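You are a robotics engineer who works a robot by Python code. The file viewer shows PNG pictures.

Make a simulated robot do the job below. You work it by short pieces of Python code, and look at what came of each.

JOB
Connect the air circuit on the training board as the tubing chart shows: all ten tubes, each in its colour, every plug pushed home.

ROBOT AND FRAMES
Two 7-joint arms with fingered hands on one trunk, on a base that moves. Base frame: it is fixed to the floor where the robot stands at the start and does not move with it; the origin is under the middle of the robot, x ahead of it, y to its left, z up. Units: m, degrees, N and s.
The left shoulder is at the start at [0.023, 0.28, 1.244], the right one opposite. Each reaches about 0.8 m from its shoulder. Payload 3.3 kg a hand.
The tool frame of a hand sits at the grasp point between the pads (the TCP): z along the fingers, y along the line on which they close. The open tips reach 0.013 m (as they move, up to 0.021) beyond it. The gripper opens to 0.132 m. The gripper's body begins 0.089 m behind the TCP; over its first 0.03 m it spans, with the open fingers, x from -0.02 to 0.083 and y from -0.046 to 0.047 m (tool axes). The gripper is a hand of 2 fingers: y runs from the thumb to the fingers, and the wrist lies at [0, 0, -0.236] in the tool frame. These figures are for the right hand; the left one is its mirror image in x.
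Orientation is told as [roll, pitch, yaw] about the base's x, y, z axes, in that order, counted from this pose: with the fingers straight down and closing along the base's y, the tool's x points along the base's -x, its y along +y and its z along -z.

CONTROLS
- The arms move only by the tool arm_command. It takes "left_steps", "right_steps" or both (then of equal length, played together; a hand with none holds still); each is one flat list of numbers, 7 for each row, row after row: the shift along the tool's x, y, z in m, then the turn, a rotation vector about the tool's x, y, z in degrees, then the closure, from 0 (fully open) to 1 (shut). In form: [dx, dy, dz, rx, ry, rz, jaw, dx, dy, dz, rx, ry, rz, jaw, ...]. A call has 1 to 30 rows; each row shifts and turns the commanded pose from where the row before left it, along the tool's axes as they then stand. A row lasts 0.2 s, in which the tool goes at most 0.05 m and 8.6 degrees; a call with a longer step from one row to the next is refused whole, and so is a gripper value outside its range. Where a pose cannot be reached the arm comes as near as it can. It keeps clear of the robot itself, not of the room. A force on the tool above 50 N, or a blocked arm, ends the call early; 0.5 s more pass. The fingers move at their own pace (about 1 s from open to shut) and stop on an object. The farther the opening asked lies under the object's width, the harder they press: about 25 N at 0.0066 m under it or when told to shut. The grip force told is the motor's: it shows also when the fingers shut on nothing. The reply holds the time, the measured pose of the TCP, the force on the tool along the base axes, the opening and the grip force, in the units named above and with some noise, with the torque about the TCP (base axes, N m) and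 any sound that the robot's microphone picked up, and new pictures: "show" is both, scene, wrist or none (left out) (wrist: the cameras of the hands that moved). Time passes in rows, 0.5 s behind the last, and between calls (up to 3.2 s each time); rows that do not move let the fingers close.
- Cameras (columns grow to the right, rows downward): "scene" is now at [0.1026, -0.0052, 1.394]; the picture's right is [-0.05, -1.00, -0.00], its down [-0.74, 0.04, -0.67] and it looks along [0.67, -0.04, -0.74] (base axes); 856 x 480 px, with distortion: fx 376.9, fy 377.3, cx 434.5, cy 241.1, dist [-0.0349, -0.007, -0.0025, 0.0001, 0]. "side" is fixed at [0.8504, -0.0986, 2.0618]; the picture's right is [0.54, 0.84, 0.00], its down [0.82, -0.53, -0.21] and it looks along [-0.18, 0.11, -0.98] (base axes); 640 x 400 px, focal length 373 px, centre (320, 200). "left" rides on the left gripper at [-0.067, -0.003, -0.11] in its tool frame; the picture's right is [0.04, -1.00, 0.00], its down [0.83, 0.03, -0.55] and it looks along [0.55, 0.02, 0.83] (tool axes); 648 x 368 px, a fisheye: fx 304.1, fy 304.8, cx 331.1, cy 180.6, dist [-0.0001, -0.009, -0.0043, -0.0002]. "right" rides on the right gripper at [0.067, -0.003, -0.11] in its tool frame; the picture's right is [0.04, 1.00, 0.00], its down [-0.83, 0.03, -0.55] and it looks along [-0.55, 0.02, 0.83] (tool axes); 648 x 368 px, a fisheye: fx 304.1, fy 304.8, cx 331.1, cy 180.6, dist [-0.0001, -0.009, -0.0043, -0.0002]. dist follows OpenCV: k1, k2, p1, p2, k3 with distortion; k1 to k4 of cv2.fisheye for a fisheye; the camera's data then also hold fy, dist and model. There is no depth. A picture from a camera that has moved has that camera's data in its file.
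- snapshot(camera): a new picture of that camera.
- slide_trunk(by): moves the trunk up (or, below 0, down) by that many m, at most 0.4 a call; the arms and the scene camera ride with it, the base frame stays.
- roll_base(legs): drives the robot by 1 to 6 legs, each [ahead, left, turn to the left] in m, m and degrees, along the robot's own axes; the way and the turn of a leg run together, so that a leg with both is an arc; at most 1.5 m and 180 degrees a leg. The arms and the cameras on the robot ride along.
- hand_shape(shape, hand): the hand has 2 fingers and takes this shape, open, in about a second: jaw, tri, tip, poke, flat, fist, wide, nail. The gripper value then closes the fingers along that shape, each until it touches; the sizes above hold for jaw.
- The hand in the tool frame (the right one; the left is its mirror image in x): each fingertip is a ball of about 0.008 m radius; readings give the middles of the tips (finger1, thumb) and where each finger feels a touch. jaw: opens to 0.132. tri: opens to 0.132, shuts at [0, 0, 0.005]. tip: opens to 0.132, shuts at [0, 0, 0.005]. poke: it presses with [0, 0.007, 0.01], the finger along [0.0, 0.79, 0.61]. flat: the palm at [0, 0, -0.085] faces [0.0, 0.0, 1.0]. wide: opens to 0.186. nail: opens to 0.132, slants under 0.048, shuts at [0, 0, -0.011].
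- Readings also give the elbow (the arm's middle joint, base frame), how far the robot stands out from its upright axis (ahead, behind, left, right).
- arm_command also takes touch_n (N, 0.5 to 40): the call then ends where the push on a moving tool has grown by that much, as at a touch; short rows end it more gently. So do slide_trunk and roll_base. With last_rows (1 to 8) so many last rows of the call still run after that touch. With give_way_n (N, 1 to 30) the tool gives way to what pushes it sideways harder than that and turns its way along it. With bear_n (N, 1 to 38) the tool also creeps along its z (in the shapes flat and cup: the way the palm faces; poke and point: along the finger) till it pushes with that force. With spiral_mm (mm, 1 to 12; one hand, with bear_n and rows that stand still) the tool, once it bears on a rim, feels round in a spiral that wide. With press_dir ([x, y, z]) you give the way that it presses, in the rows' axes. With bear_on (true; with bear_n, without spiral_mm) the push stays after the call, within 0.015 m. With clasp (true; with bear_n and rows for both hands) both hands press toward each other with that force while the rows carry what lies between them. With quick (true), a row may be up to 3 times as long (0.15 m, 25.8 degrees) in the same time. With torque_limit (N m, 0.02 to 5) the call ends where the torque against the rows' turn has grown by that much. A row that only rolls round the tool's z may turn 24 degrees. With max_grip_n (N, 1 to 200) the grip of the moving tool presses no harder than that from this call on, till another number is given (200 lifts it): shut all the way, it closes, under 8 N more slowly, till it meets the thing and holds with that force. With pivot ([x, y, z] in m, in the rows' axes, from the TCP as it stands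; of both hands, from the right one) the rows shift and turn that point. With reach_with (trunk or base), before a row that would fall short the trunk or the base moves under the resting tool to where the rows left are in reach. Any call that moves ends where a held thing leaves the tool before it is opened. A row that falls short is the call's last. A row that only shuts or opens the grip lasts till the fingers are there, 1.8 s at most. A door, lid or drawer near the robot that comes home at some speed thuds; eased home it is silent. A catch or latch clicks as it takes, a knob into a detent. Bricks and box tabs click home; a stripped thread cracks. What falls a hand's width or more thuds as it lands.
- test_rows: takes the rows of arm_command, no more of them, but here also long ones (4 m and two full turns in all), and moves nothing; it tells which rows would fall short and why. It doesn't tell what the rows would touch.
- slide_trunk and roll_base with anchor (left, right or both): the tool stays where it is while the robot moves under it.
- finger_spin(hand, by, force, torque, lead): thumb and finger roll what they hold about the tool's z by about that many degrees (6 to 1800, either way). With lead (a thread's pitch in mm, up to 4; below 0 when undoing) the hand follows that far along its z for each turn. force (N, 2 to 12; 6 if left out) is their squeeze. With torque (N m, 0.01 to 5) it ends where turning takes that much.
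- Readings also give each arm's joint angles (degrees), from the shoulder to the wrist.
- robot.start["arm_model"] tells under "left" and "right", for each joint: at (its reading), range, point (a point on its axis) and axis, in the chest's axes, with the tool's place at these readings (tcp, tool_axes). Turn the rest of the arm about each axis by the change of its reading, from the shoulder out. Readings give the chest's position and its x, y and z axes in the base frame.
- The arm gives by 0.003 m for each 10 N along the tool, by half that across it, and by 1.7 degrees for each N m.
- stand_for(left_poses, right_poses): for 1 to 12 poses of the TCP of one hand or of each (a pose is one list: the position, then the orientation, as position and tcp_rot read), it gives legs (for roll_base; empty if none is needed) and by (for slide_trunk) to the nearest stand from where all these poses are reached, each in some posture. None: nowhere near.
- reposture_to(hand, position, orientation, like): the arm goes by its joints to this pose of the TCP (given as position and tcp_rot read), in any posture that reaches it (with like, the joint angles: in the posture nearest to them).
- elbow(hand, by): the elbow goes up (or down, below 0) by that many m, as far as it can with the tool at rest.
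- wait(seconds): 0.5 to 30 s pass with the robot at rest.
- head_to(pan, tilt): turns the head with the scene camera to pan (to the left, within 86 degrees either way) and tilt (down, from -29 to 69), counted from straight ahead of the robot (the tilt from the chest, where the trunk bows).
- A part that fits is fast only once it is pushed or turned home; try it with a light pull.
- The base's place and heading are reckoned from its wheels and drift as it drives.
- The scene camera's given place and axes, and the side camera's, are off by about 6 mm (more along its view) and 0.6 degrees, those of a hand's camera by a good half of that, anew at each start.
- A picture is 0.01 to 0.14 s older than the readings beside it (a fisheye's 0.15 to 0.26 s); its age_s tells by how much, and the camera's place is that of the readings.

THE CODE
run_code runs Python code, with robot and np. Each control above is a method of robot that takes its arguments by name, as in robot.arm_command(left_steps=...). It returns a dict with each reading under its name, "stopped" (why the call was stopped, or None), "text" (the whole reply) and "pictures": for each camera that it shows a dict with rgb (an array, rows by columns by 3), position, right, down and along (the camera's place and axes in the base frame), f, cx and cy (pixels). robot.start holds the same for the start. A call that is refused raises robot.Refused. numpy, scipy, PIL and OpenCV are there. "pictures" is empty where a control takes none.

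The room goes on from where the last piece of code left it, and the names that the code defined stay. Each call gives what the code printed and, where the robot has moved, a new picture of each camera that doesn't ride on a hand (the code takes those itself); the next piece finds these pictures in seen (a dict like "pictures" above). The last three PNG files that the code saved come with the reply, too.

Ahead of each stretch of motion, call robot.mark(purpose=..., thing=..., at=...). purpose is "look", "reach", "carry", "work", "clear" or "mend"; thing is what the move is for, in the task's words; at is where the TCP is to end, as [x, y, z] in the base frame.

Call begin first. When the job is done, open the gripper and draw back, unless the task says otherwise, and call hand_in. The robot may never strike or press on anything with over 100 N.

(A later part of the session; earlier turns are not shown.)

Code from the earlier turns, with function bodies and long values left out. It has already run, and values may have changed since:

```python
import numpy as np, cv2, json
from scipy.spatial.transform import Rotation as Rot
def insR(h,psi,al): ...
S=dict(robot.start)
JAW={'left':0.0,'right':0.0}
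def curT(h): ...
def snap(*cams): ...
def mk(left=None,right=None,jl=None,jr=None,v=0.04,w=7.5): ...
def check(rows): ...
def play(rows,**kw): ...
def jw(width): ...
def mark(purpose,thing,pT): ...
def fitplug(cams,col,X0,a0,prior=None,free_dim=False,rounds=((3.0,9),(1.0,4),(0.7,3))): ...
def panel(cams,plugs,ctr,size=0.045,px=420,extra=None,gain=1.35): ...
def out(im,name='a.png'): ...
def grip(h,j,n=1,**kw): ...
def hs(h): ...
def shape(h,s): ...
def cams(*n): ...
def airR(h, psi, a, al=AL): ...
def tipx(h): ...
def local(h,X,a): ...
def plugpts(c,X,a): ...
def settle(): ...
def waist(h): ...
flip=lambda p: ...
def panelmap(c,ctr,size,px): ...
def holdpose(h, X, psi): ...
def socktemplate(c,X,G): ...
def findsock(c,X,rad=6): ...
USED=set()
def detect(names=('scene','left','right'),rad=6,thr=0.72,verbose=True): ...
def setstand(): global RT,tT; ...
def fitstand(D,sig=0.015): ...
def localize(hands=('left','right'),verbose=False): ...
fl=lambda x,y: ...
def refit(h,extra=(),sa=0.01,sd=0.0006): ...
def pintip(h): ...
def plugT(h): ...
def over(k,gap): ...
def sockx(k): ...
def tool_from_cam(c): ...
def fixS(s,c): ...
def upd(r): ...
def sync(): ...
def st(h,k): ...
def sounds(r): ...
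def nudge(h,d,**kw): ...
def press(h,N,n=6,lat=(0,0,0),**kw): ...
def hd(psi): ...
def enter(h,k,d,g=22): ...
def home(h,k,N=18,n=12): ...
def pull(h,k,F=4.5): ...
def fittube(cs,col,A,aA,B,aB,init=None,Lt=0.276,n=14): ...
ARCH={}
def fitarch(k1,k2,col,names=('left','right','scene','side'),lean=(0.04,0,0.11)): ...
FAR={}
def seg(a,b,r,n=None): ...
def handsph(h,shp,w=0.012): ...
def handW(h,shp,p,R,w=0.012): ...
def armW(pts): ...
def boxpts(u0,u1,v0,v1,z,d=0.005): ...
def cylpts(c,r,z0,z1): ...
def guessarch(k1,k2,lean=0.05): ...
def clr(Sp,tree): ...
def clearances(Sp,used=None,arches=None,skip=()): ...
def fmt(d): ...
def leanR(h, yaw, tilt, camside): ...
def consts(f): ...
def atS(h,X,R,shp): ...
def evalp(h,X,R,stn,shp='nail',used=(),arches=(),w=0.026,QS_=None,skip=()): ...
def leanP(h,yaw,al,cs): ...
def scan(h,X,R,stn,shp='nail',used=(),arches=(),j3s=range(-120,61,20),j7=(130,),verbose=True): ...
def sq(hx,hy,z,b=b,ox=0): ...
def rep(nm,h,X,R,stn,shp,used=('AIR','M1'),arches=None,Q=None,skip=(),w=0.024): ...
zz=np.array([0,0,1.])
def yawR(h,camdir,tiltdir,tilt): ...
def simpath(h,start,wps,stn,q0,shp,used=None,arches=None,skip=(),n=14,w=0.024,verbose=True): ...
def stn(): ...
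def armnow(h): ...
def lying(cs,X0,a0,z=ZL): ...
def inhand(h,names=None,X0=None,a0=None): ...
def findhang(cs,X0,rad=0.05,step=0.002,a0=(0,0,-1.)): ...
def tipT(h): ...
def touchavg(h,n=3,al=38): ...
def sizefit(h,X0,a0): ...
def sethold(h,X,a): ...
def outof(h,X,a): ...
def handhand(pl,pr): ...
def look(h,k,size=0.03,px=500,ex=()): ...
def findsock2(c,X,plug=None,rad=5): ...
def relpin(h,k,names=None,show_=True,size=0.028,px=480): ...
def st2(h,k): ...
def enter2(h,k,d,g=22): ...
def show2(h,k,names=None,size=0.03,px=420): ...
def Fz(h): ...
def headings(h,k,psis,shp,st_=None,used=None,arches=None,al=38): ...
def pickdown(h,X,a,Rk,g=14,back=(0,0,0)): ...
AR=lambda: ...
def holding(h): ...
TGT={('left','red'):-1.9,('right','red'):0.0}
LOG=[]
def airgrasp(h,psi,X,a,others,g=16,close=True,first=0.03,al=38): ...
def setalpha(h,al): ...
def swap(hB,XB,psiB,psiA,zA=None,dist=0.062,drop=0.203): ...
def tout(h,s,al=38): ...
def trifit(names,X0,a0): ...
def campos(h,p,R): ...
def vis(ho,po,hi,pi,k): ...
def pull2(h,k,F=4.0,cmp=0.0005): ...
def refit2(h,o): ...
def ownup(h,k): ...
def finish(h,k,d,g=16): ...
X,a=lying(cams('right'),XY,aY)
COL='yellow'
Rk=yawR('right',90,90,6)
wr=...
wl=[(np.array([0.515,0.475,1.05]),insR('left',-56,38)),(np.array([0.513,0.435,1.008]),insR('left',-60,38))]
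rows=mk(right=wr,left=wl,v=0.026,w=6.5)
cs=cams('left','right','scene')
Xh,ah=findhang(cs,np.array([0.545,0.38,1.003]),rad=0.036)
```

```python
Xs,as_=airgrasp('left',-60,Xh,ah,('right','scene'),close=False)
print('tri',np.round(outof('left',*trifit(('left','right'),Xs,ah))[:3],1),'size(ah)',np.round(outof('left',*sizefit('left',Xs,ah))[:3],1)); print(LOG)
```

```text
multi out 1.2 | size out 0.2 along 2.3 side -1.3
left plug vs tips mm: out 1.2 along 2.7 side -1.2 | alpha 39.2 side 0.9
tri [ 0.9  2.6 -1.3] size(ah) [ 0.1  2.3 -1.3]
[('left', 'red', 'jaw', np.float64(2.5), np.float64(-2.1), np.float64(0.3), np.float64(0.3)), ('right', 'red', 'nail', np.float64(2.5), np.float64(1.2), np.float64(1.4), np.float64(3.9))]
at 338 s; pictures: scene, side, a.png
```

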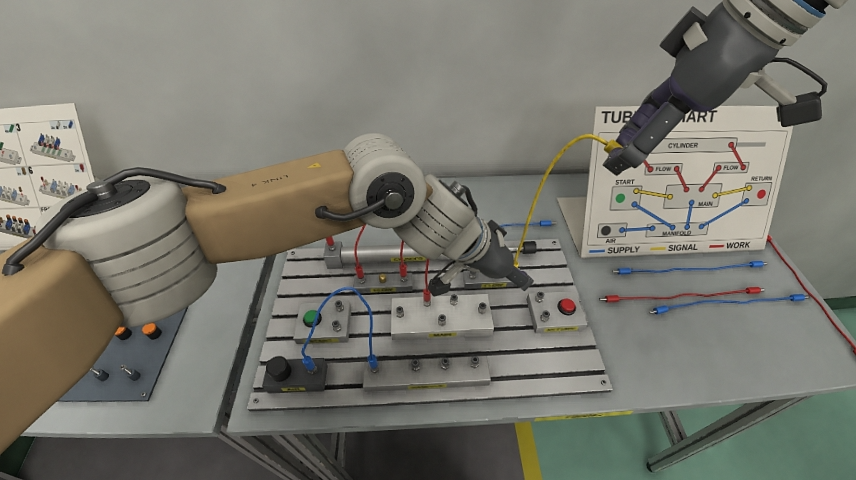

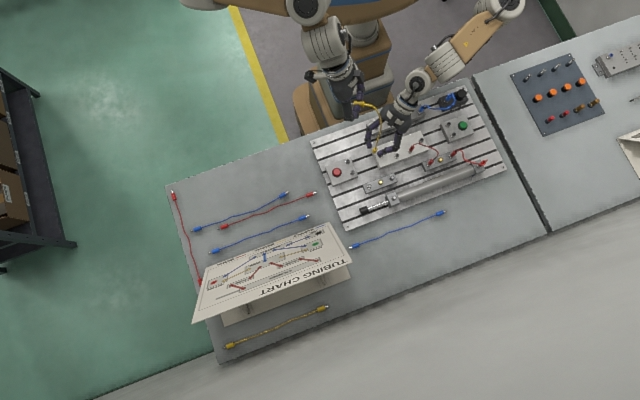

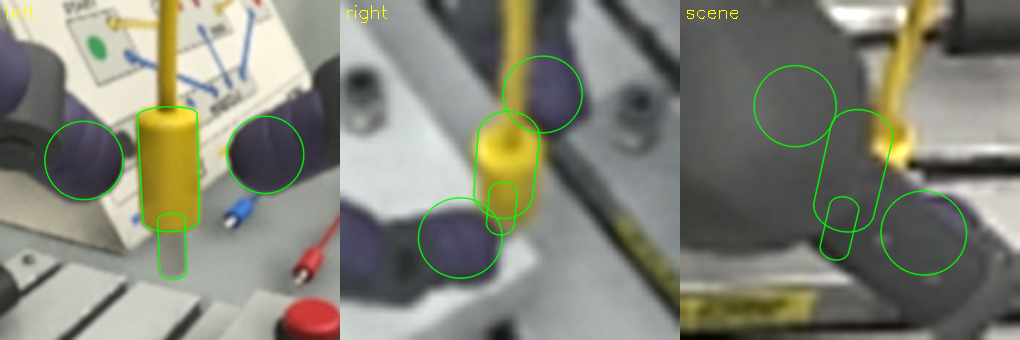

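```python
def closeon(h,X,a,others,g=16):
    o=outof(h,*sizefit(h,X,a)); om=outof(h,*fitplug(cams(h,*others),COL,X,a)[:2])
    grip(h,1.0,n=2,max_grip_n=g); m=touchavg(h,2); snap(h,*others)
    Xs,as_=sizefit(h,X,a); oc=outof(h,Xs,as_); print('closed: out %.1f along %.1f side %.1f'%oc[:3])
    LOG.append((h,COL,S[h+'_shape'],*[round(float(x),1) for x in (om[0],o[0],oc[0],m)])); sethold(h,Xs,as_); return m
closeon('left',Xs,ah,('right','scene'))
```

```text
left touch out [[0.2, -0.6], [0.6, 0.2]] mean 0.1 apart 24.1 g 16.2
closed: out 2.2 along 3.9 side 0.1
left HOLD [-0.0006  0.0003  0.0081] [-0.62  -0.002  0.785]
at 340 s; pictures: scene, side
```

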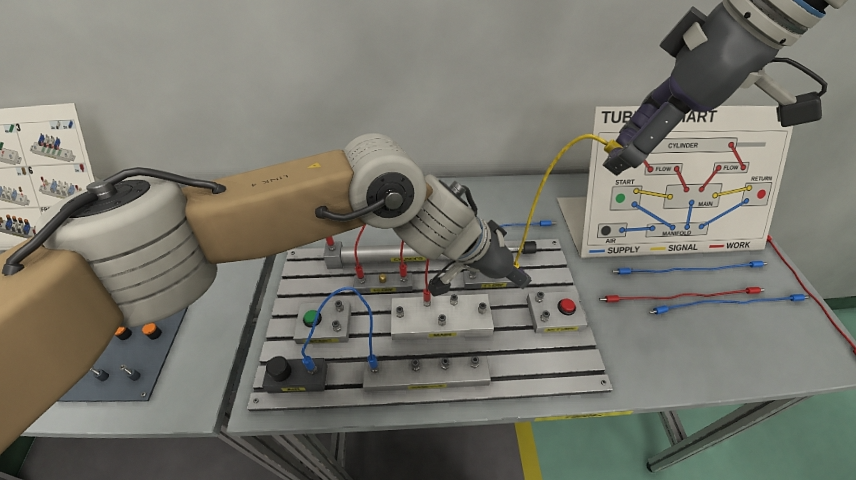

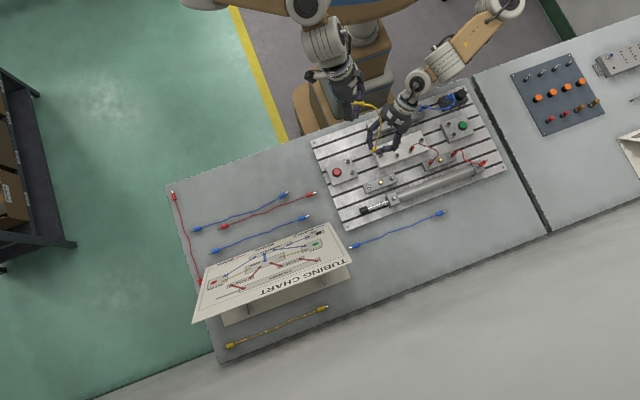

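```python
TGT[('left','yellow')]=0.3
def holdfix(h,true_out):
    X,a=plugT(h); C=campos(h,*curT(h)); r=(X-C)/np.linalg.norm(X-C); o=outof(h,X,a)
    sethold(h,X-r*((o[0]-true_out)*1e-3/(r@o[3])),a)
holdfix('left',0.2)
def swap(hB,XB,psiB,psiA,dist=0.062,drop=0.203,newshape=None):
    hA='right' if hB=='left' else 'left'
    XB=np.array(XB,float); XA=XB-dist*hd(psiA)-drop*zz
    B0=plugT(hB)[0]; A0=tipT(hA)
    mB=(B0+XB)/2+0.04*hd(psiA); mA=(A0+XA)/2-0.035*hd(psiA)
    RA1=insR(hA,psiA,28); RA2=insR(hA,psiA,38)
    w={hB:[holdpose(hB,mB,psiB),holdpose(hB,XB,psiB)],hA:[(atS(hA,mA,RA1,'nail'),RA1),(atS(hA,XA,RA2,'nail'),RA2)]}
    hh=[round(handhand(w['left'][i],w['right'][i]),3) for i in (0,1)]; print('hh',hh); assert min(hh)>0.03
    rows=mk(v=0.025,w=5,**w); check(rows)
    mark('carry',COL+' tube',w[hB][-1][0]); play(rows); print(tout(hB,S),'|',tout(hA,S,90))
    if not holding(hB): print('NOT OPENED'); return None
    mark('reach','second plug of the %s tube'%COL,XA)
    if newshape: shape(hA,newshape); upd(robot.wait(seconds=0.6))
    else: grip(hA,jw(0.032),n=1); upd(robot.wait(seconds=1.0))
    snap('left','right','scene','side')
    Xh,ah=findhang(cams(hA,'scene'),XA+0.012*hd(psiA)-0.006*zz,rad=0.036); print(Xh,ah,'tips',tipT(hA))
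    out(panel(cams(hA,'scene'),[(Xh,ah)],Xh,size=0.04,px=340))
    return Xh,ah
Xh,ah=swap('left',(0.555,0.425,1.21),-68,42,newshape='jaw')
```

```text
left HOLD [-0.0017  0.0002  0.0062] [-0.62  -0.002  0.785]
hh [np.float64(0.098), np.float64(0.109)]
13 rows: every row is in reach
left fingertips at the last pose, as now bent (base frame): [[0.62, 0.29, 1.213], [0.643, 0.295, 1.213]]
right fingertips at the last pose, as now bent (base frame): [[0.573, 0.269, 1.007], [0.583, 0.25, 1.008]]
out [0.  0.6] al [-0.1 -0.1] apart 24.1 g 15.6 | out [1.7 2.8] al [0.5 0.5] apart 22.4 g 14.2
[0.5205 0.39   1.0019] [ 0.2003  0.0597 -0.9779] tips [0.5168 0.3903 0.9941]
at 346 s; pictures: scene, side, a.png
```

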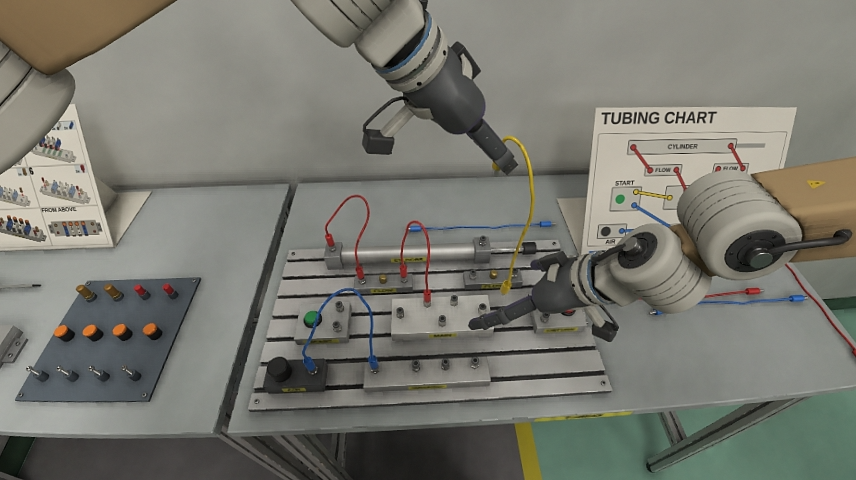

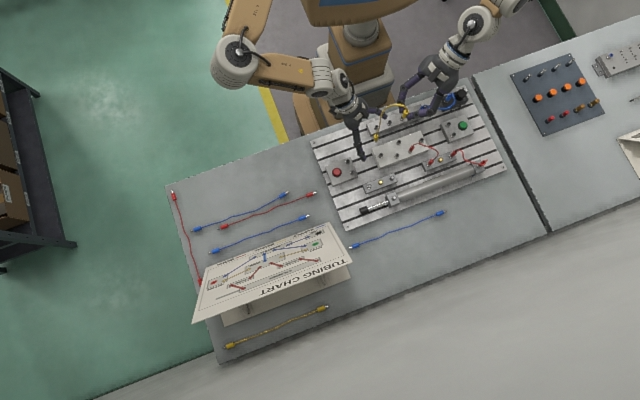

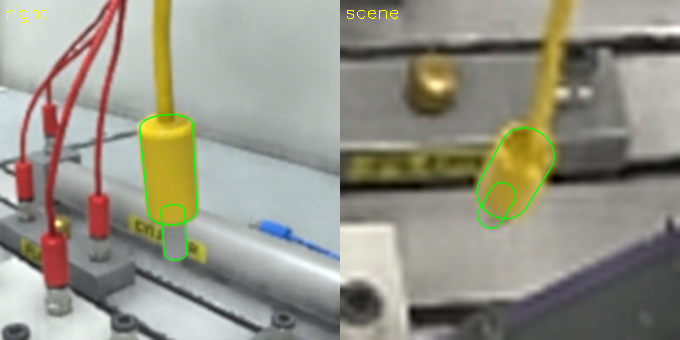

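```python
def approach(h,psi,X,a,others,al=38,short=0.001):
    shp=S[h+'_shape']; Rg,n=airR(h,psi,a,al); Xg=atS(h,X,Rg,shp)-0.001*a
    mark('reach','free plug of the %s tube'%COL,Xg)
    gap=(Xg-curT(h)[0])@n
    wp=[(Xg-s*n,Rg) for s in (0.03,0.013) if gap>s+0.012]+[(Xg-short*n,Rg)]
    rows=mk(**{h:wp,'j'+h[0]:jw(0.021)},v=0.016,w=6)
    if S[h+'_grip_width']>0.06:
        while len(rows[h])<5: rows[h]=np.vstack([rows[h],[0,0,0,0,0,0,jw(0.021)]])
    play(rows); settle(); snap(h,*others)
    return measure(h,X,a,others)
def measure(h,X,a,others):
    Xm,am=fitplug(cams(h,*others),COL,X,a,prior=lambda X_,a_:(a_-a)/0.02)[:2]; om=outof(h,Xm,am); local(h,Xm,am)
    Xs,as_=sizefit(h,Xm,am); o=outof(h,Xs,as_); Xt,_=trifit((h,others[0]),Xm,am); ot=outof(h,Xt,am)
    print('multi %.1f tri %.1f size %.1f | along %.1f side %.1f'%(om[0],ot[0],*o[:3]))
    out(panel(cams(h,*others),[(Xt,am)],Xt,size=0.032,px=400,extra=tipx(h)))
    return Xm,am
Xm,am=approach('right',38,Xh,ah,('scene',))
```

```text
right plug vs tips mm: out 4.0 along 5.8 side 0.9 | alpha 38.2 side -0.8
multi 4.0 tri 4.2 size 3.5 | along 5.6 side 0.9
at 349 s; pictures: scene, side, a.png
```

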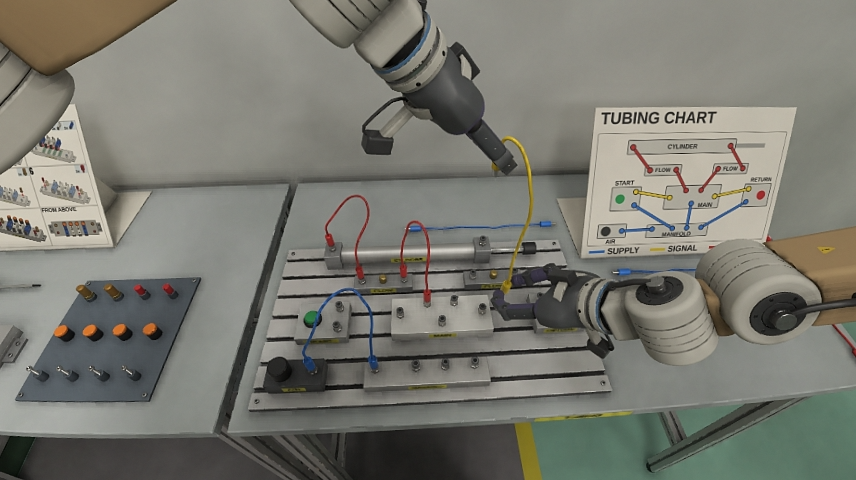

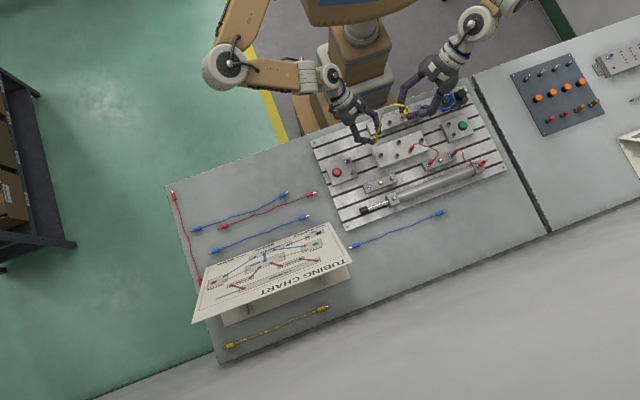

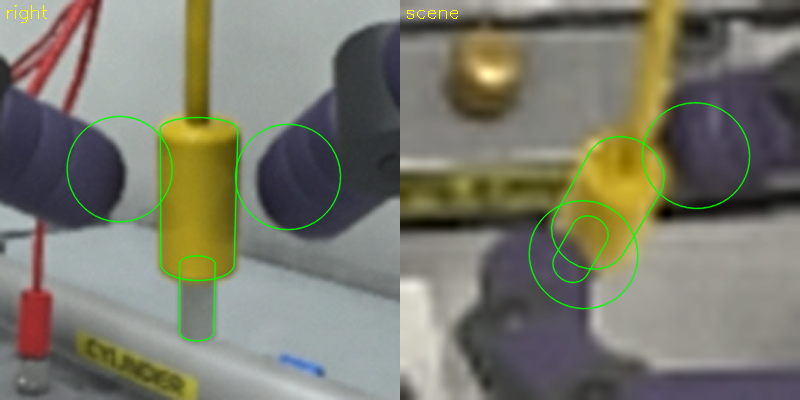

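```python
hs('right'); print(JAW, jw(0.021))
settle(); snap('right','scene'); hs('right')
Xm,am=measure('right',Xm,am,('scene',))
```

```text
right t 348.2 w 0.019 g 0.1 tips [[-0.0001, 0.0098, 0.0024], [0.0, -0.0158, 0.0029]] touch [[-0.0027, 0.0033, 0.0038], [-0.0019, -0.0093, 0.0051]] F [-0.07, -0.41, 0.01] T [0.5148 0.3868 1.0063]
{'left': 1.0, 'right': 0.8409090909090909} 0.8409090909090909
right t 349.1 w 0.0213 g 0.0 tips [[-0.0002, 0.0179, 0.0053], [0.0003, -0.0194, 0.0053]] touch None F [0.19, 0.36, -0.15] T [0.5148 0.3868 1.0063]
right plug vs tips mm: out 2.3 along 3.9 side -1.0 | alpha 38.2 side -1.1
multi 2.3 tri 2.5 size 1.8 | along 3.6 side -1.0
at 349 s; pictures: scene, side, a.png
```

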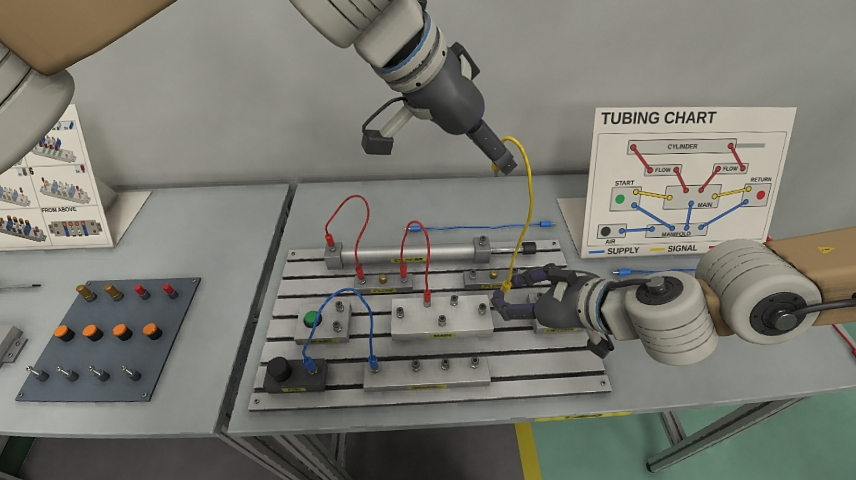

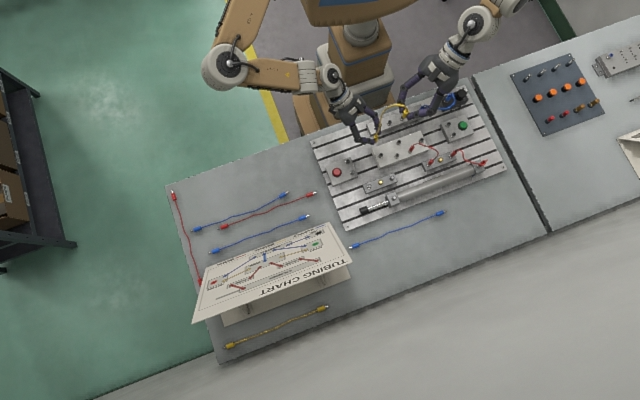

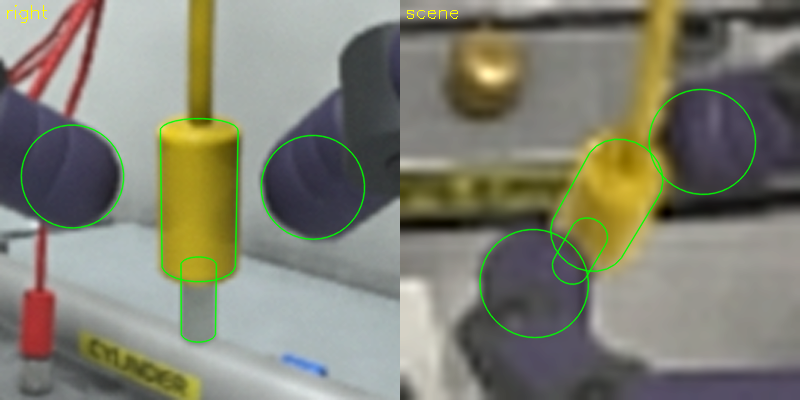

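```python
o=outof('right',Xm,am)
nudge('right',0.0021*o[3]+0.0025*am); snap('right','scene')
Xm,am=measure('right',Xm,am,('scene',))
closeon('right',Xm,am,('scene',)); print(LOG[-1], tout('left',S))
```

```text
right plug vs tips mm: out -1.0 along 1.3 side -0.9 | alpha 37.9 side -1.2
multi -1.0 tri -1.1 size -0.8 | along 1.4 side -0.9
right touch out [[-0.6, 0.0], [-0.9, 0.2]] mean -0.3 apart 24.0 g 15.7
closed: out 0.1 along 2.0 side -0.5
right HOLD [ 0.0009 -0.0004  0.0061] [ 0.614 -0.021  0.789]
('right', 'yellow', 'jaw', -1.0, -0.8, 0.1, -0.3) out [0.4 0.2] al [-0.1 -0.4] apart 24.1 g 16.1
at 352 s; pictures: scene, side, a.png
```

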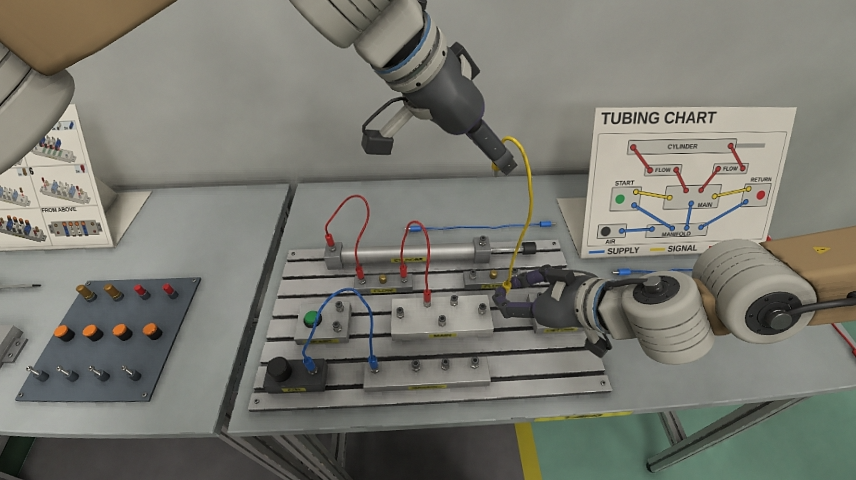

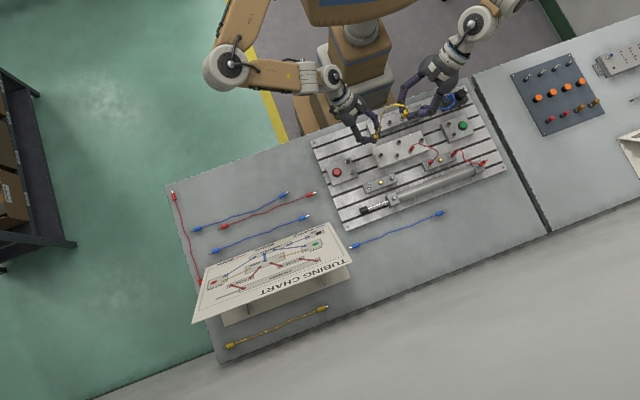

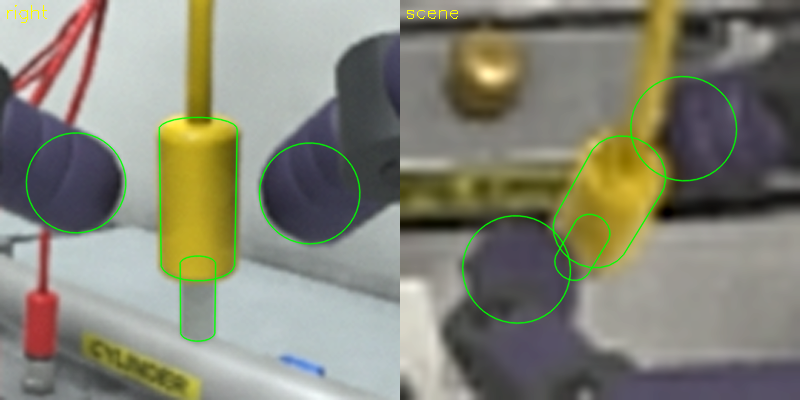

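```python
TGT[('right','yellow')]=-0.3
wr=[holdpose('right',(0.515,0.46,1.07),28),holdpose('right',(0.538,0.54,1.055),20),holdpose('right',(0.548,0.554,0.98),20),holdpose('right',over('MAyl',0.006),20)]
wl=[holdpose('left',(0.57,0.55,1.215),-76),holdpose('left',(0.585,0.665,1.12),-85),holdpose('left',(0.585,0.68,1.03),-85),holdpose('left',(0.585,0.68,0.99),-85)]
vis('left',wl[-1],'right',wr[-1],'MAyl'); print('hh',[round(handhand(a_,b_),3) for a_,b_ in zip(wl,wr)])
q=simpath('right',curT('right'),wr,stn(),S['right_joint angles'],'jaw',n=8,w=0.012,arches=AR())
q=simpath('left',curT('left'),wl,stn(),S['left_joint angles'],'jaw',n=5,w=0.012,arches=AR())
rows=mk(right=wr,left=wl,v=0.024,w=5); check(rows)
def spans(rows):
    o={}
    for h in rows:
        p,R=curT(h); L_=[]
        for r in rows[h]:
            p=p+R@r[:3]; R=R@Rot.from_rotvec(np.radians(r[3:6])).as_matrix(); L_.append((p,R))
        o[h]=L_
    print('span',[int(np.linalg.norm(a_[0]-b_[0])*1e3) for a_,b_ in zip(o['left'],o['right'])],'min hh %.3f'%min(handhand(a_,b_) for a_,b_ in zip(o['left'],o['right'])))
spans(rows)
```

```text
vis [11.  6.  3.] dist 0.28 bearing -96 off-axis 15 vert -10
hh [np.float64(0.11), np.float64(0.105), np.float64(0.097), np.float64(0.095)]
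[0.519 0.389 1.004] e0.000 [ 68  50 -95 125 -23 -45  -2] | H wall 448 chart 273 board 104 plugs 92 tubes 114 | A wall 550 chart 378 board 235 plugs 238 tubes 277
[0.513 0.416 1.05 ] e0.000 [ 79  37 -86 128 -63 -44  41] | H wall 454 chart 312 board 150 plugs 134 tubes 105 | A wall 534 chart 415 board 289 plugs 281 tubes 280
[0.512 0.449 1.074] e0.000 [ 91  24 -89 123 -74 -35  65] | H wall 456 chart 343 board 174 plugs 147 tubes 98 | A wall 521 chart 417 board 317 plugs 305 tubes 277
[0.518 0.491 1.073] e0.000 [ 96  11 -94 114 -75 -32  76] | H wall 451 chart 370 board 173 plugs 136 tubes 77 | A wall 508 chart 418 board 318 plugs 303 tubes 258
[0.533 0.535 1.063] e0.000 [ 95   1 -95 102 -75 -34  78] | H wall 437 chart 391 board 163 plugs 122 tubes 60 | A wall 507 chart 421 board 306 plugs 283 tubes 226
[0.54  0.547 1.035] e0.000 [ 88  -2 -94  95 -74 -39  72] | H wall 429 chart 389 board 134 plugs 95 tubes 38 | A wall 508 chart 408 board 276 plugs 250 tubes 193
[0.545 0.553 0.985] e0.000 [ 74   0 -89  88 -68 -50  55] | H wall 425 chart 377 board 85 plugs 51 tubes 8 | A wall 492 chart 384 board 227 plugs 201 tubes 150
[0.547 0.555 0.941] e0.000 [ 62   2 -82  83 -56 -58  34] | H wall 423 chart 366 board 41 plugs 24 tubes 5 | A wall 487 chart 373 board 183 plugs 160 tubes 116
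[0.552 0.427 1.216] e0.000 [104  -1 -76  70 -70   4   7] | H wall 390 chart 372 board 316 plugs 281 tubes 186 | A wall 426 chart 525 board 404 plugs 392 tubes 318
[0.566 0.53  1.221] e0.000 [104  16 -77  78 -70  15  -4] | H wall 371 chart 439 board 321 plugs 277 tubes 169 | A wall 396 chart 588 board 414 plugs 413 tubes 323
[0.58  0.623 1.187] e0.000 [102  28 -83  76 -70  26 -24] | H wall 353 chart 500 board 285 plugs 254 tubes 160 | A wall 364 chart 639 board 403 plugs 392 tubes 314
[0.585 0.675 1.1  ] e0.000 [ 93  34 -87  72 -66  27 -39] | H wall 345 chart 526 board 194 plugs 172 tubes 93 | A wall 350 chart 654 board 328 plugs 321 tubes 262
[0.585 0.683 0.996] e0.000 [ 80  32 -87  66 -59  22 -48] | H wall 346 chart 516 board 91 plugs 81 tubes 50 | A wall 350 chart 640 board 233 plugs 236 tubes 188
19 rows: every row is in reach
left fingertips at the last pose, as now bent (base frame): [[0.703, 0.536, 0.992], [0.727, 0.533, 0.992]]
right fingertips at the last pose, as now bent (base frame): [[0.651, 0.434, 0.936], [0.654, 0.41, 0.937]]
span [214, 207, 199, 193, 189, 187, 187, 183, 176, 168, 158, 154, 155, 154, 152, 150, 147, 144, 143] min hh 0.095
at 352 s; pictures: scene, side
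```

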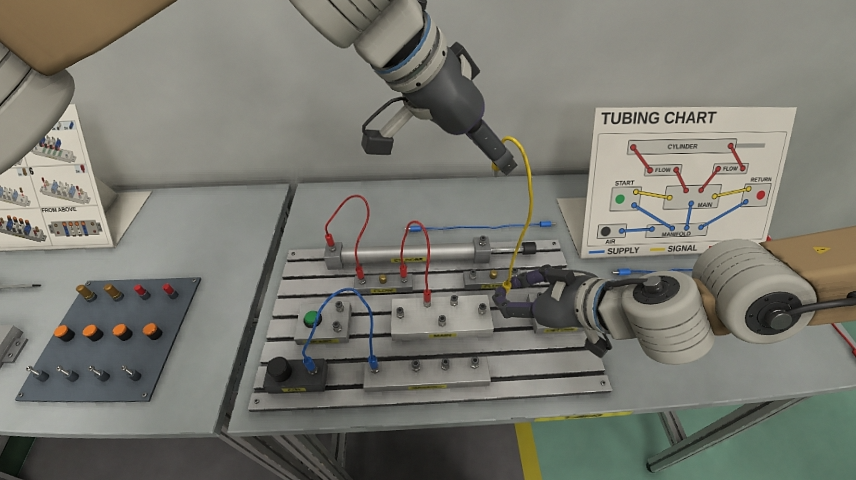

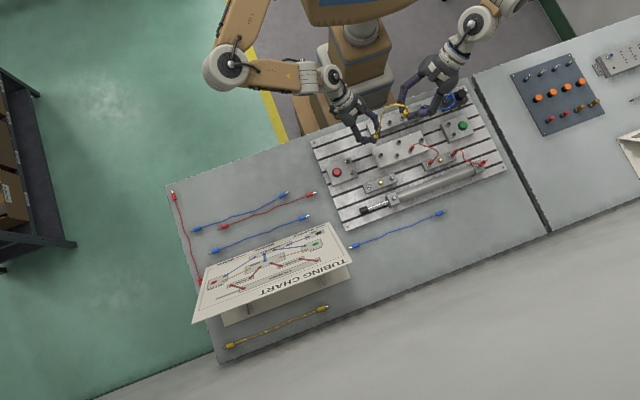

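```python
wl[-1]=holdpose('left',(0.585,0.675,1.0),-85)
rows=mk(right=wr,left=wl,v=0.024,w=5)
mark('carry','yellow tube',wr[-1][0])
play(rows); settle(); snap('left','right','scene','side'); print(tout('left',S),'|',tout('right',S)); refit2('right','left')
d=relpin('right','MAyl')
```

```text
out [0.1 0.7] al [0.7 0.6] apart 24.1 g 15.9 | out [-0.1 -0.2] al [-0.8  0.8] apart 23.4 g 16.2
right plug vs tips mm: out -0.0 along 1.5 side -0.1 | alpha 38.3 side -1.9
right HOLD [ 0.001  -0.0003  0.0057] [ 0.62  -0.033  0.784]
  right score 0.86 sock shift [ 0.2 -0.1  0.2] lateral -0.6 up 4.1 bearing 22
  left score 0.40 sock shift [ 1.7  1.2 -2.4] lateral 3.4 up 16.2 bearing -98
right MAyl pin-socket [-3.6 -0.8  7.1] +- [1.3 0.6 0.9] model [-2.1 -0.3  6.3] axis [-0.006 -0.022 -1.   ]
at 358 s; pictures: scene, side, a.png
```

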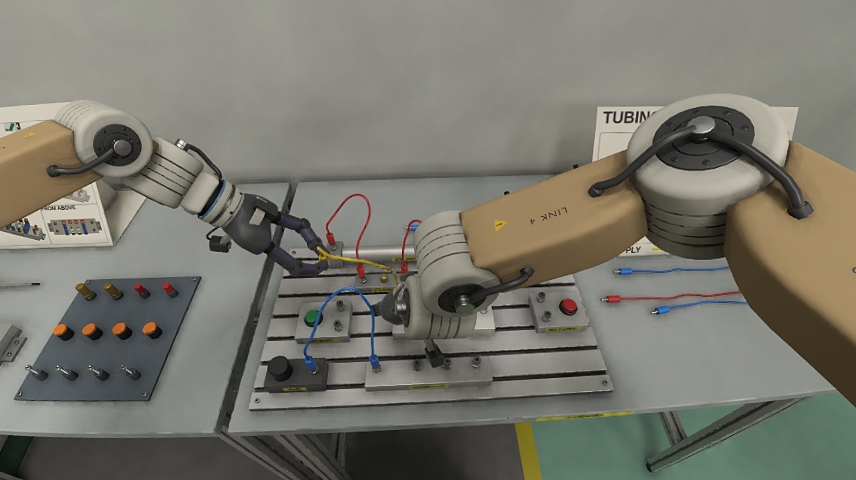

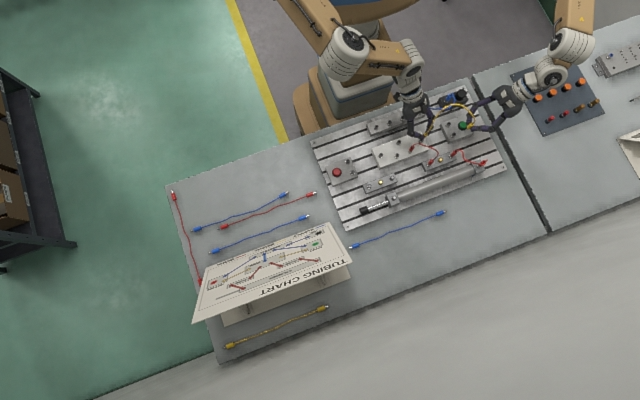

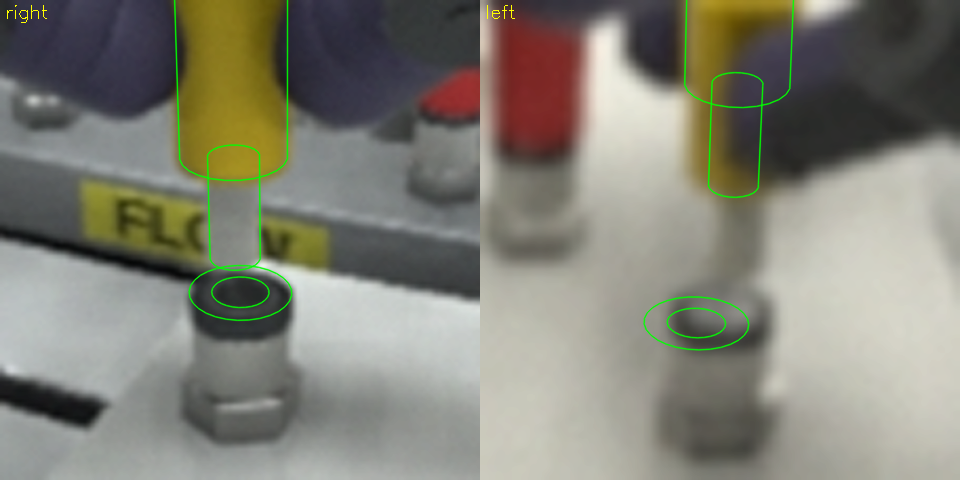

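```python
print(finish('right','MAyl',np.array([-0.0021,-0.0002,0.0056])))
```

```text
STOP stopped in row 8 (right hand): the force on the tool changed by as much as was asked; the commanded pose now lies on the row's line, as far along as the tool got
right MAyl pin-socket [ 1.6 -0.8 -5.3] F [-0.3 -0.7 -1.2] g 15.9 w 0.0097 touch [[-0.0006, 0.0077, 0.0055], [-0.0004, -0.006, 0.0036]] heard None
own view: lateral 0.1 depth -5.3 score 0.91
heard snap None
right pin-socket mm [  1.9  -0.1 -16. ] F [-1.581 -1.463 12.29 ] w 0.0114 g 16.8 touch [[-0.0006, 0.0062, 0.004], [-0.0003, -0.0063, 0.0039]]
out [0.8 1.4] al [-0.5  0.2] apart 24.1 g 16.8 [-4.0, -2.0, 17.7]
pull MAyl F0 17.7 -> -4.1 heard None
True
at 364 s; pictures: scene, side, a.png, b.png
```

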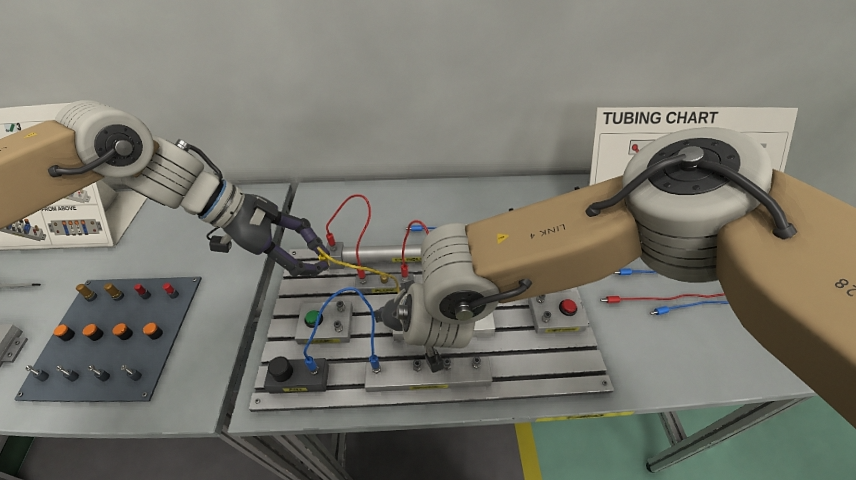

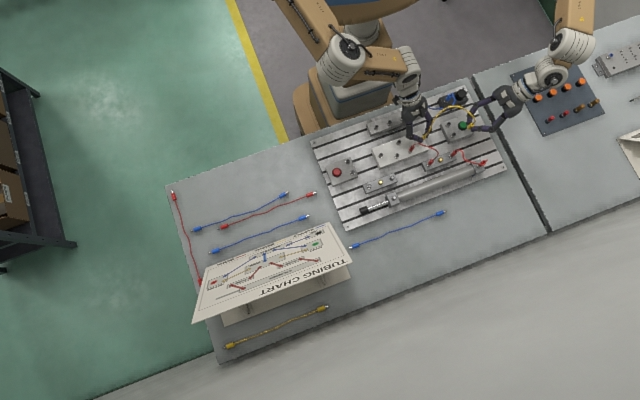

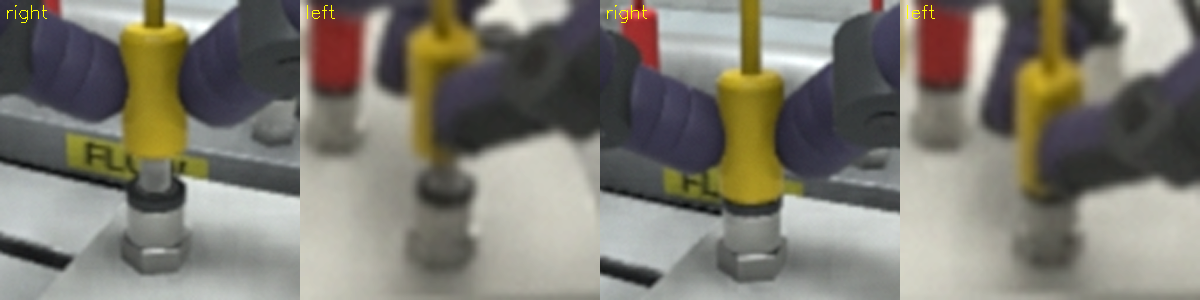

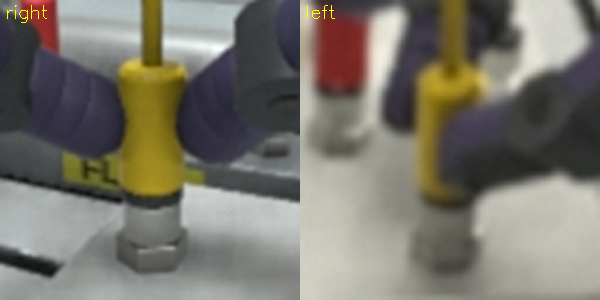

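```python
def second(h,k,psi,obs,via=None,gap=0.006):
    o='left' if h=='right' else 'right'
    mark('clear',COL+' plug',obs[-1][0]); grip(o,jw(0.022),n=1)
    w=([holdpose(h,via,psi)] if via is not None else [])+[holdpose(h,over(k,gap+0.025),psi),holdpose(h,over(k,gap),psi)]
    mark('carry',COL+' tube',w[-1][0])
    play(mk(**{h:w,o:obs},v=0.014,w=4)); settle(); snap('left','right','scene'); print(tout(h,S)); refit2(h,o)
    return relpin(h,k)
p,R=curT('right')
JAW['right']=jw(0.022)
for X_,ps in (((0.525,0.535,0.985),35),((0.53,0.54,0.995),30),((0.52,0.525,0.99),45)):
    po=(np.array(X_),insR('right',ps,38)); vis('right',po,'left',None,'STy'); print(fmt(clearances(handW('right','jaw',*po,0.022),None,AR())))
JAW['right']=1.0
```

```text
vis [14.  9.  6.] dist 0.28 bearing 55 off-axis 20 vert -10
wall 440 chart 362 board 85 plugs 47 tubes 26
vis [21. 17. 13.] dist 0.27 bearing 53 off-axis 23 vert -13
wall 436 chart 369 board 95 plugs 54 tubes 22
vis [8. 4. 1.] dist 0.30 bearing 60 off-axis 16 vert -9
wall 438 chart 354 board 90 plugs 54 tubes 37
at 364 s; pictures: none, as the robot has not moved
```

```python
obs=[(p-0.010*hd(20)+0.014*zz,R),(np.array([0.53,0.54,0.995]),insR('right',30,38))]
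d=second('left','STy',-85,obs)
```

```text
out [-0.1  0.5] al [0.7 0.3] apart 24.1 g 15.6
left plug vs tips mm: out 0.1 along 3.2 side -0.2 | alpha 37.8 side -0.9
left HOLD [-0.0019 -0.0001  0.0063] [-0.612 -0.015  0.791]
  left score 0.93 sock shift [ 0.1 -0.4  0.6] lateral -0.4 up 4.7 bearing -88
  right score 0.88 sock shift [-0.2 -0.  -0.2] lateral 1.4 up 2.9 bearing 52
left STy pin-socket [ 0.4 -1.9  4.4] +- [0.3 0.7 0.5] model [ 0.5 -1.8  5.1] axis [ 0.017 -0.008 -1.   ]
at 369 s; pictures: scene, side, a.png
```

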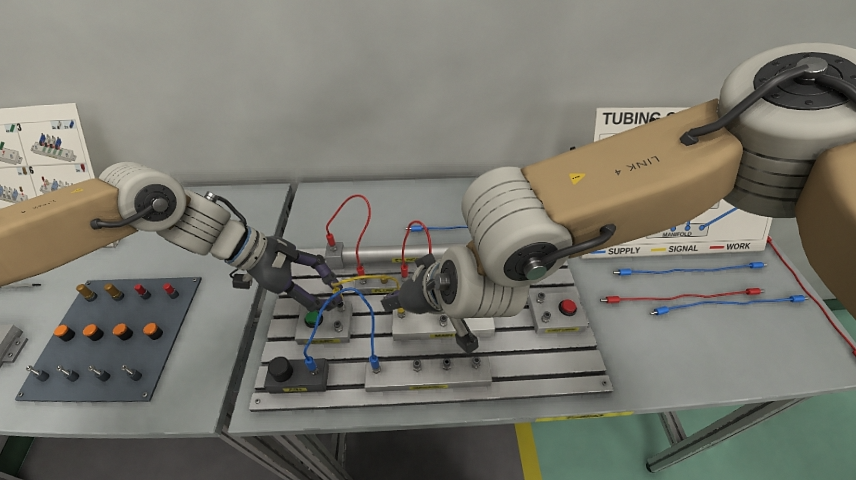

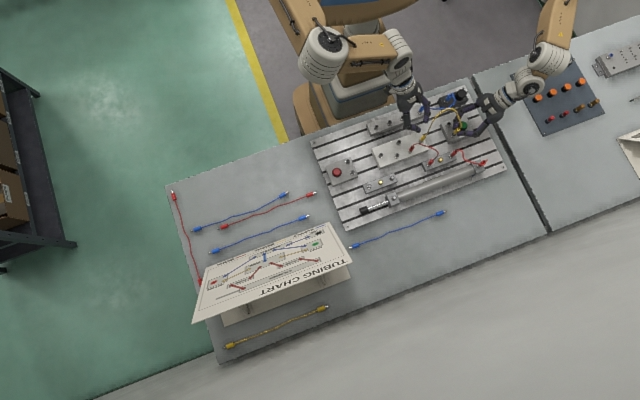

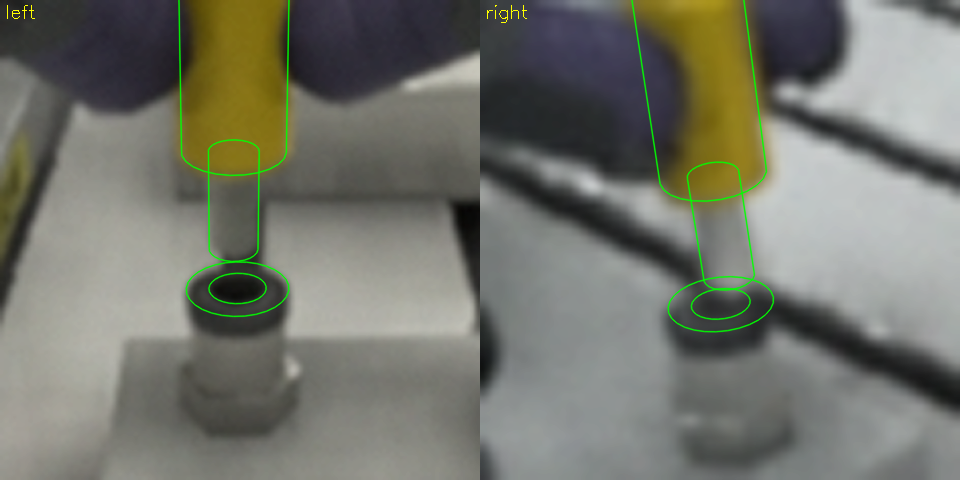

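```python
print(finish('left','STy',d))
```

```text
STOP stopped in row 9 (left hand): the force on the tool changed by as much as was asked; the commanded pose now lies on the row's line, as far along as the tool got
left STy pin-socket [-0.6  1.1 -3.3] F [-0.5 -0.2 -0.1] g 15.6 w 0.0115 touch [[0.0, 0.007, 0.0034], [0.0, -0.0058, 0.0035]] heard None
own view: lateral -0.1 depth -4.8 score 0.81
heard snap None
left pin-socket mm [  1.2  -0.4 -14.1] F [-2.0817  0.3538 12.52  ] w 0.0125 g 16.2 touch [[0.0007, 0.0071, 0.0039], [0.0001, -0.005, 0.0032]]
out [0.6 0.1] al [-0.4 -0.3] apart 23.6 g 16.2 [-2.1, 0.6, 17.1]
pull STy F0 17.1 -> -5.4 heard None
True
at 376 s; pictures: scene, side, a.png, b.png
```

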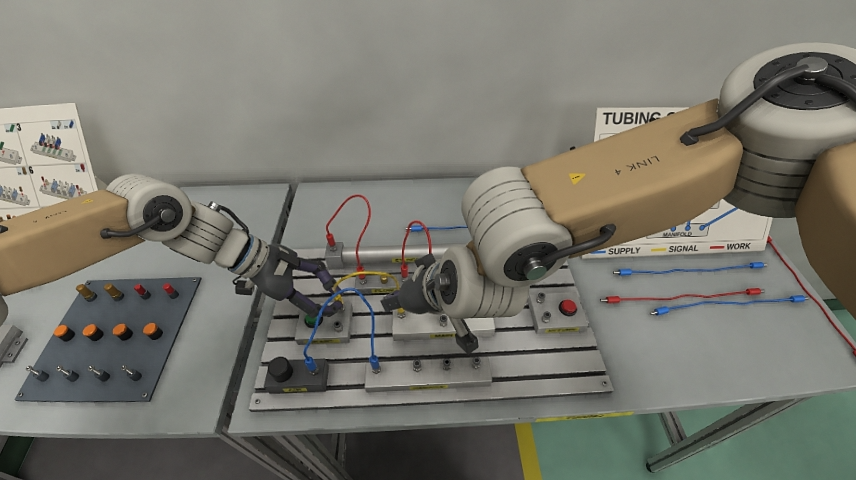

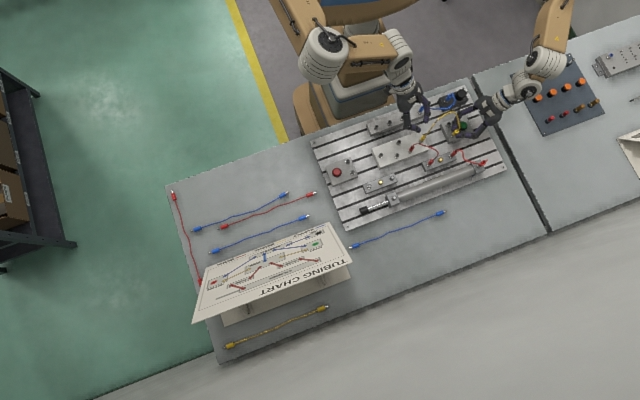

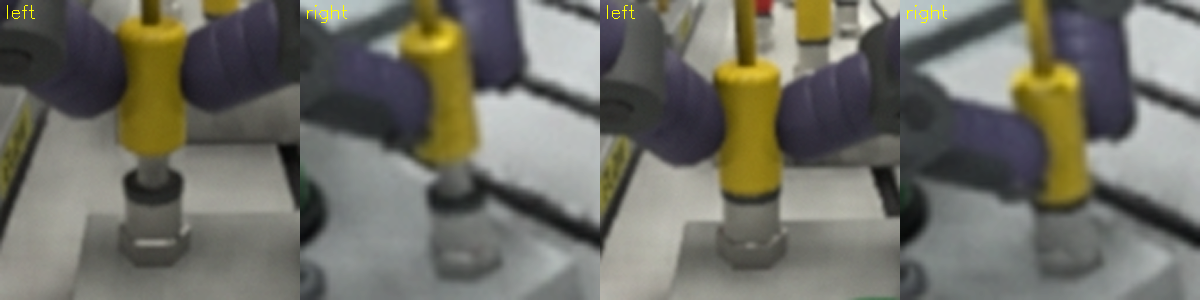

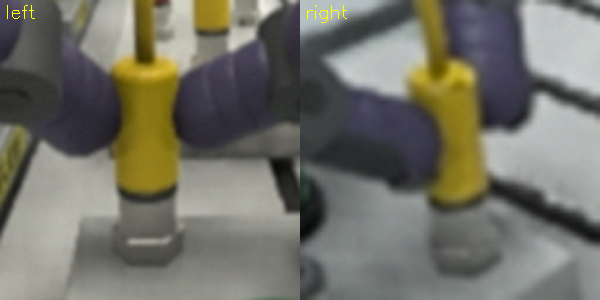

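```python
ARCH[('STy','MAyl')]=guessarch('STy','MAyl',0.0)
Pst=(0.22,0.475,35,1.324)
for yaw,tl in ((90,10),(100,10),(90,0)):
    rep('B4l','right',FAR['B4l'][0]+.002*zz,yawR('right',yaw,yaw,tl),Pst,'nail',used=list(USED),arches=AR(),Q=[[75,55,-90,60,-40,10,140]])
p,R=curT('left')
wl=[(p-0.012*hd(-85)+0.014*zz,R),(p-0.04*hd(-85)+0.08*zz,R),(np.array([0.53,0.66,1.13]),insR('left',-56,38))]
p,R=curT('right')
wr=[(p+[-0.015,-0.03,0.05],R),(np.array([0.51,0.38,1.10]),yawR('right',180,35,32)),(np.array([0.53,0.23,1.11]),yawR('right',125,40,22))]
q=simpath('right',curT('right'),wr,stn(),S['right_joint angles'],'jaw',n=4,arches=AR())
q=simpath('left',curT('left'),wl,stn(),S['left_joint angles'],'jaw',n=5,arches=AR(),skip=('STy',))
rows=mk(right=wr,left=wl,jr=jw(0.06),jl=jw(0.024),v=0.035,w=8); print(len(rows['right'])); check(rows)
```

```text
B4l      err 0.000 [ 61  20 -54  31 -69 -26 119] elb [0.65 0.34 1.2 ] | H wall 128 chart 276 board 7 plugs 89 tubes 85 | A wall 111 chart 186 board 134 plugs 144 tubes 102
B4l      err 0.000 [ 67  17 -76  24 -67  -6 117] elb [0.65 0.36 1.22] | H wall 127 chart 277 board 9 plugs 94 tubes 80 | A wall 113 chart 207 board 136 plugs 148 tubes 105
B4l      err 0.000 [  74    3 -128   19  -58   29  155] elb [0.62 0.42 1.22] | H wall 128 chart 296 board 7 plugs 87 tubes 81 | A wall 130 chart 267 board 137 plugs 162 tubes 75
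[0.529 0.538 0.996] e0.000 [ 82   7 -97 100 -61 -42  52] | H wall 436 chart 367 board 96 plugs 55 tubes 23 | A wall 504 chart 385 board 238 plugs 223 tubes 179
[0.51  0.416 1.092] e0.000 [ 97  31 -88 124 -73 -22  79] | H wall 459 chart 332 board 188 plugs 173 tubes 121 | A wall 524 chart 432 board 349 plugs 338 tubes 300
[0.514 0.307 1.107] e0.000 [ 97  50 -82 121 -76  -6  96] | H wall 454 chart 290 board 194 plugs 187 tubes 203 | A wall 497 chart 398 board 371 plugs 369 tubes 362
[0.53 0.23 1.11] e0.000 [ 99  55 -83 107 -80   4 108] | H wall 421 chart 251 board 197 plugs 204 tubes 272 | A wall 461 chart 369 board 383 plugs 389 tubes 403
[0.571 0.668 0.92 ] e0.000 [ 70  29 -87  61 -52  19 -53] | H wall 356 chart 495 board 23 plugs 15 tubes 7 | A wall 365 chart 617 board 156 plugs 167 tubes 127
[0.568 0.702 0.975] e0.000 [ 75  36 -82  69 -61  20 -53] | H wall 358 chart 535 board 65 plugs 69 tubes 33 | A wall 366 chart 659 board 214 plugs 226 tubes 185
[0.564 0.706 1.031] e0.000 [ 78  42 -76  81 -65  15 -42] | H wall 365 chart 550 board 122 plugs 118 tubes 54 | A wall 382 chart 678 board 262 plugs 268 tubes 222
[0.55  0.694 1.082] e0.000 [ 78  47 -69 100 -67   5 -17] | H wall 387 chart 555 board 174 plugs 154 tubes 67 | A wall 425 chart 689 board 299 plugs 298 tubes 247
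[0.53 0.66 1.13] e0.000 [ 86  44 -69 116 -71  -5  15] | H wall 418 chart 541 board 223 plugs 196 tubes 96 | A wall 474 chart 683 board 338 plugs 327 tubes 269
15
15 rows: every row is in reach
left fingertips at the last pose, as now bent (base frame): [[0.645, 0.522, 1.129], [0.667, 0.532, 1.129]]
right fingertips at the last pose, as now bent (base frame): [[0.587, 0.115, 1.112], [0.555, 0.101, 1.099]]
at 376 s; pictures: scene, side
```

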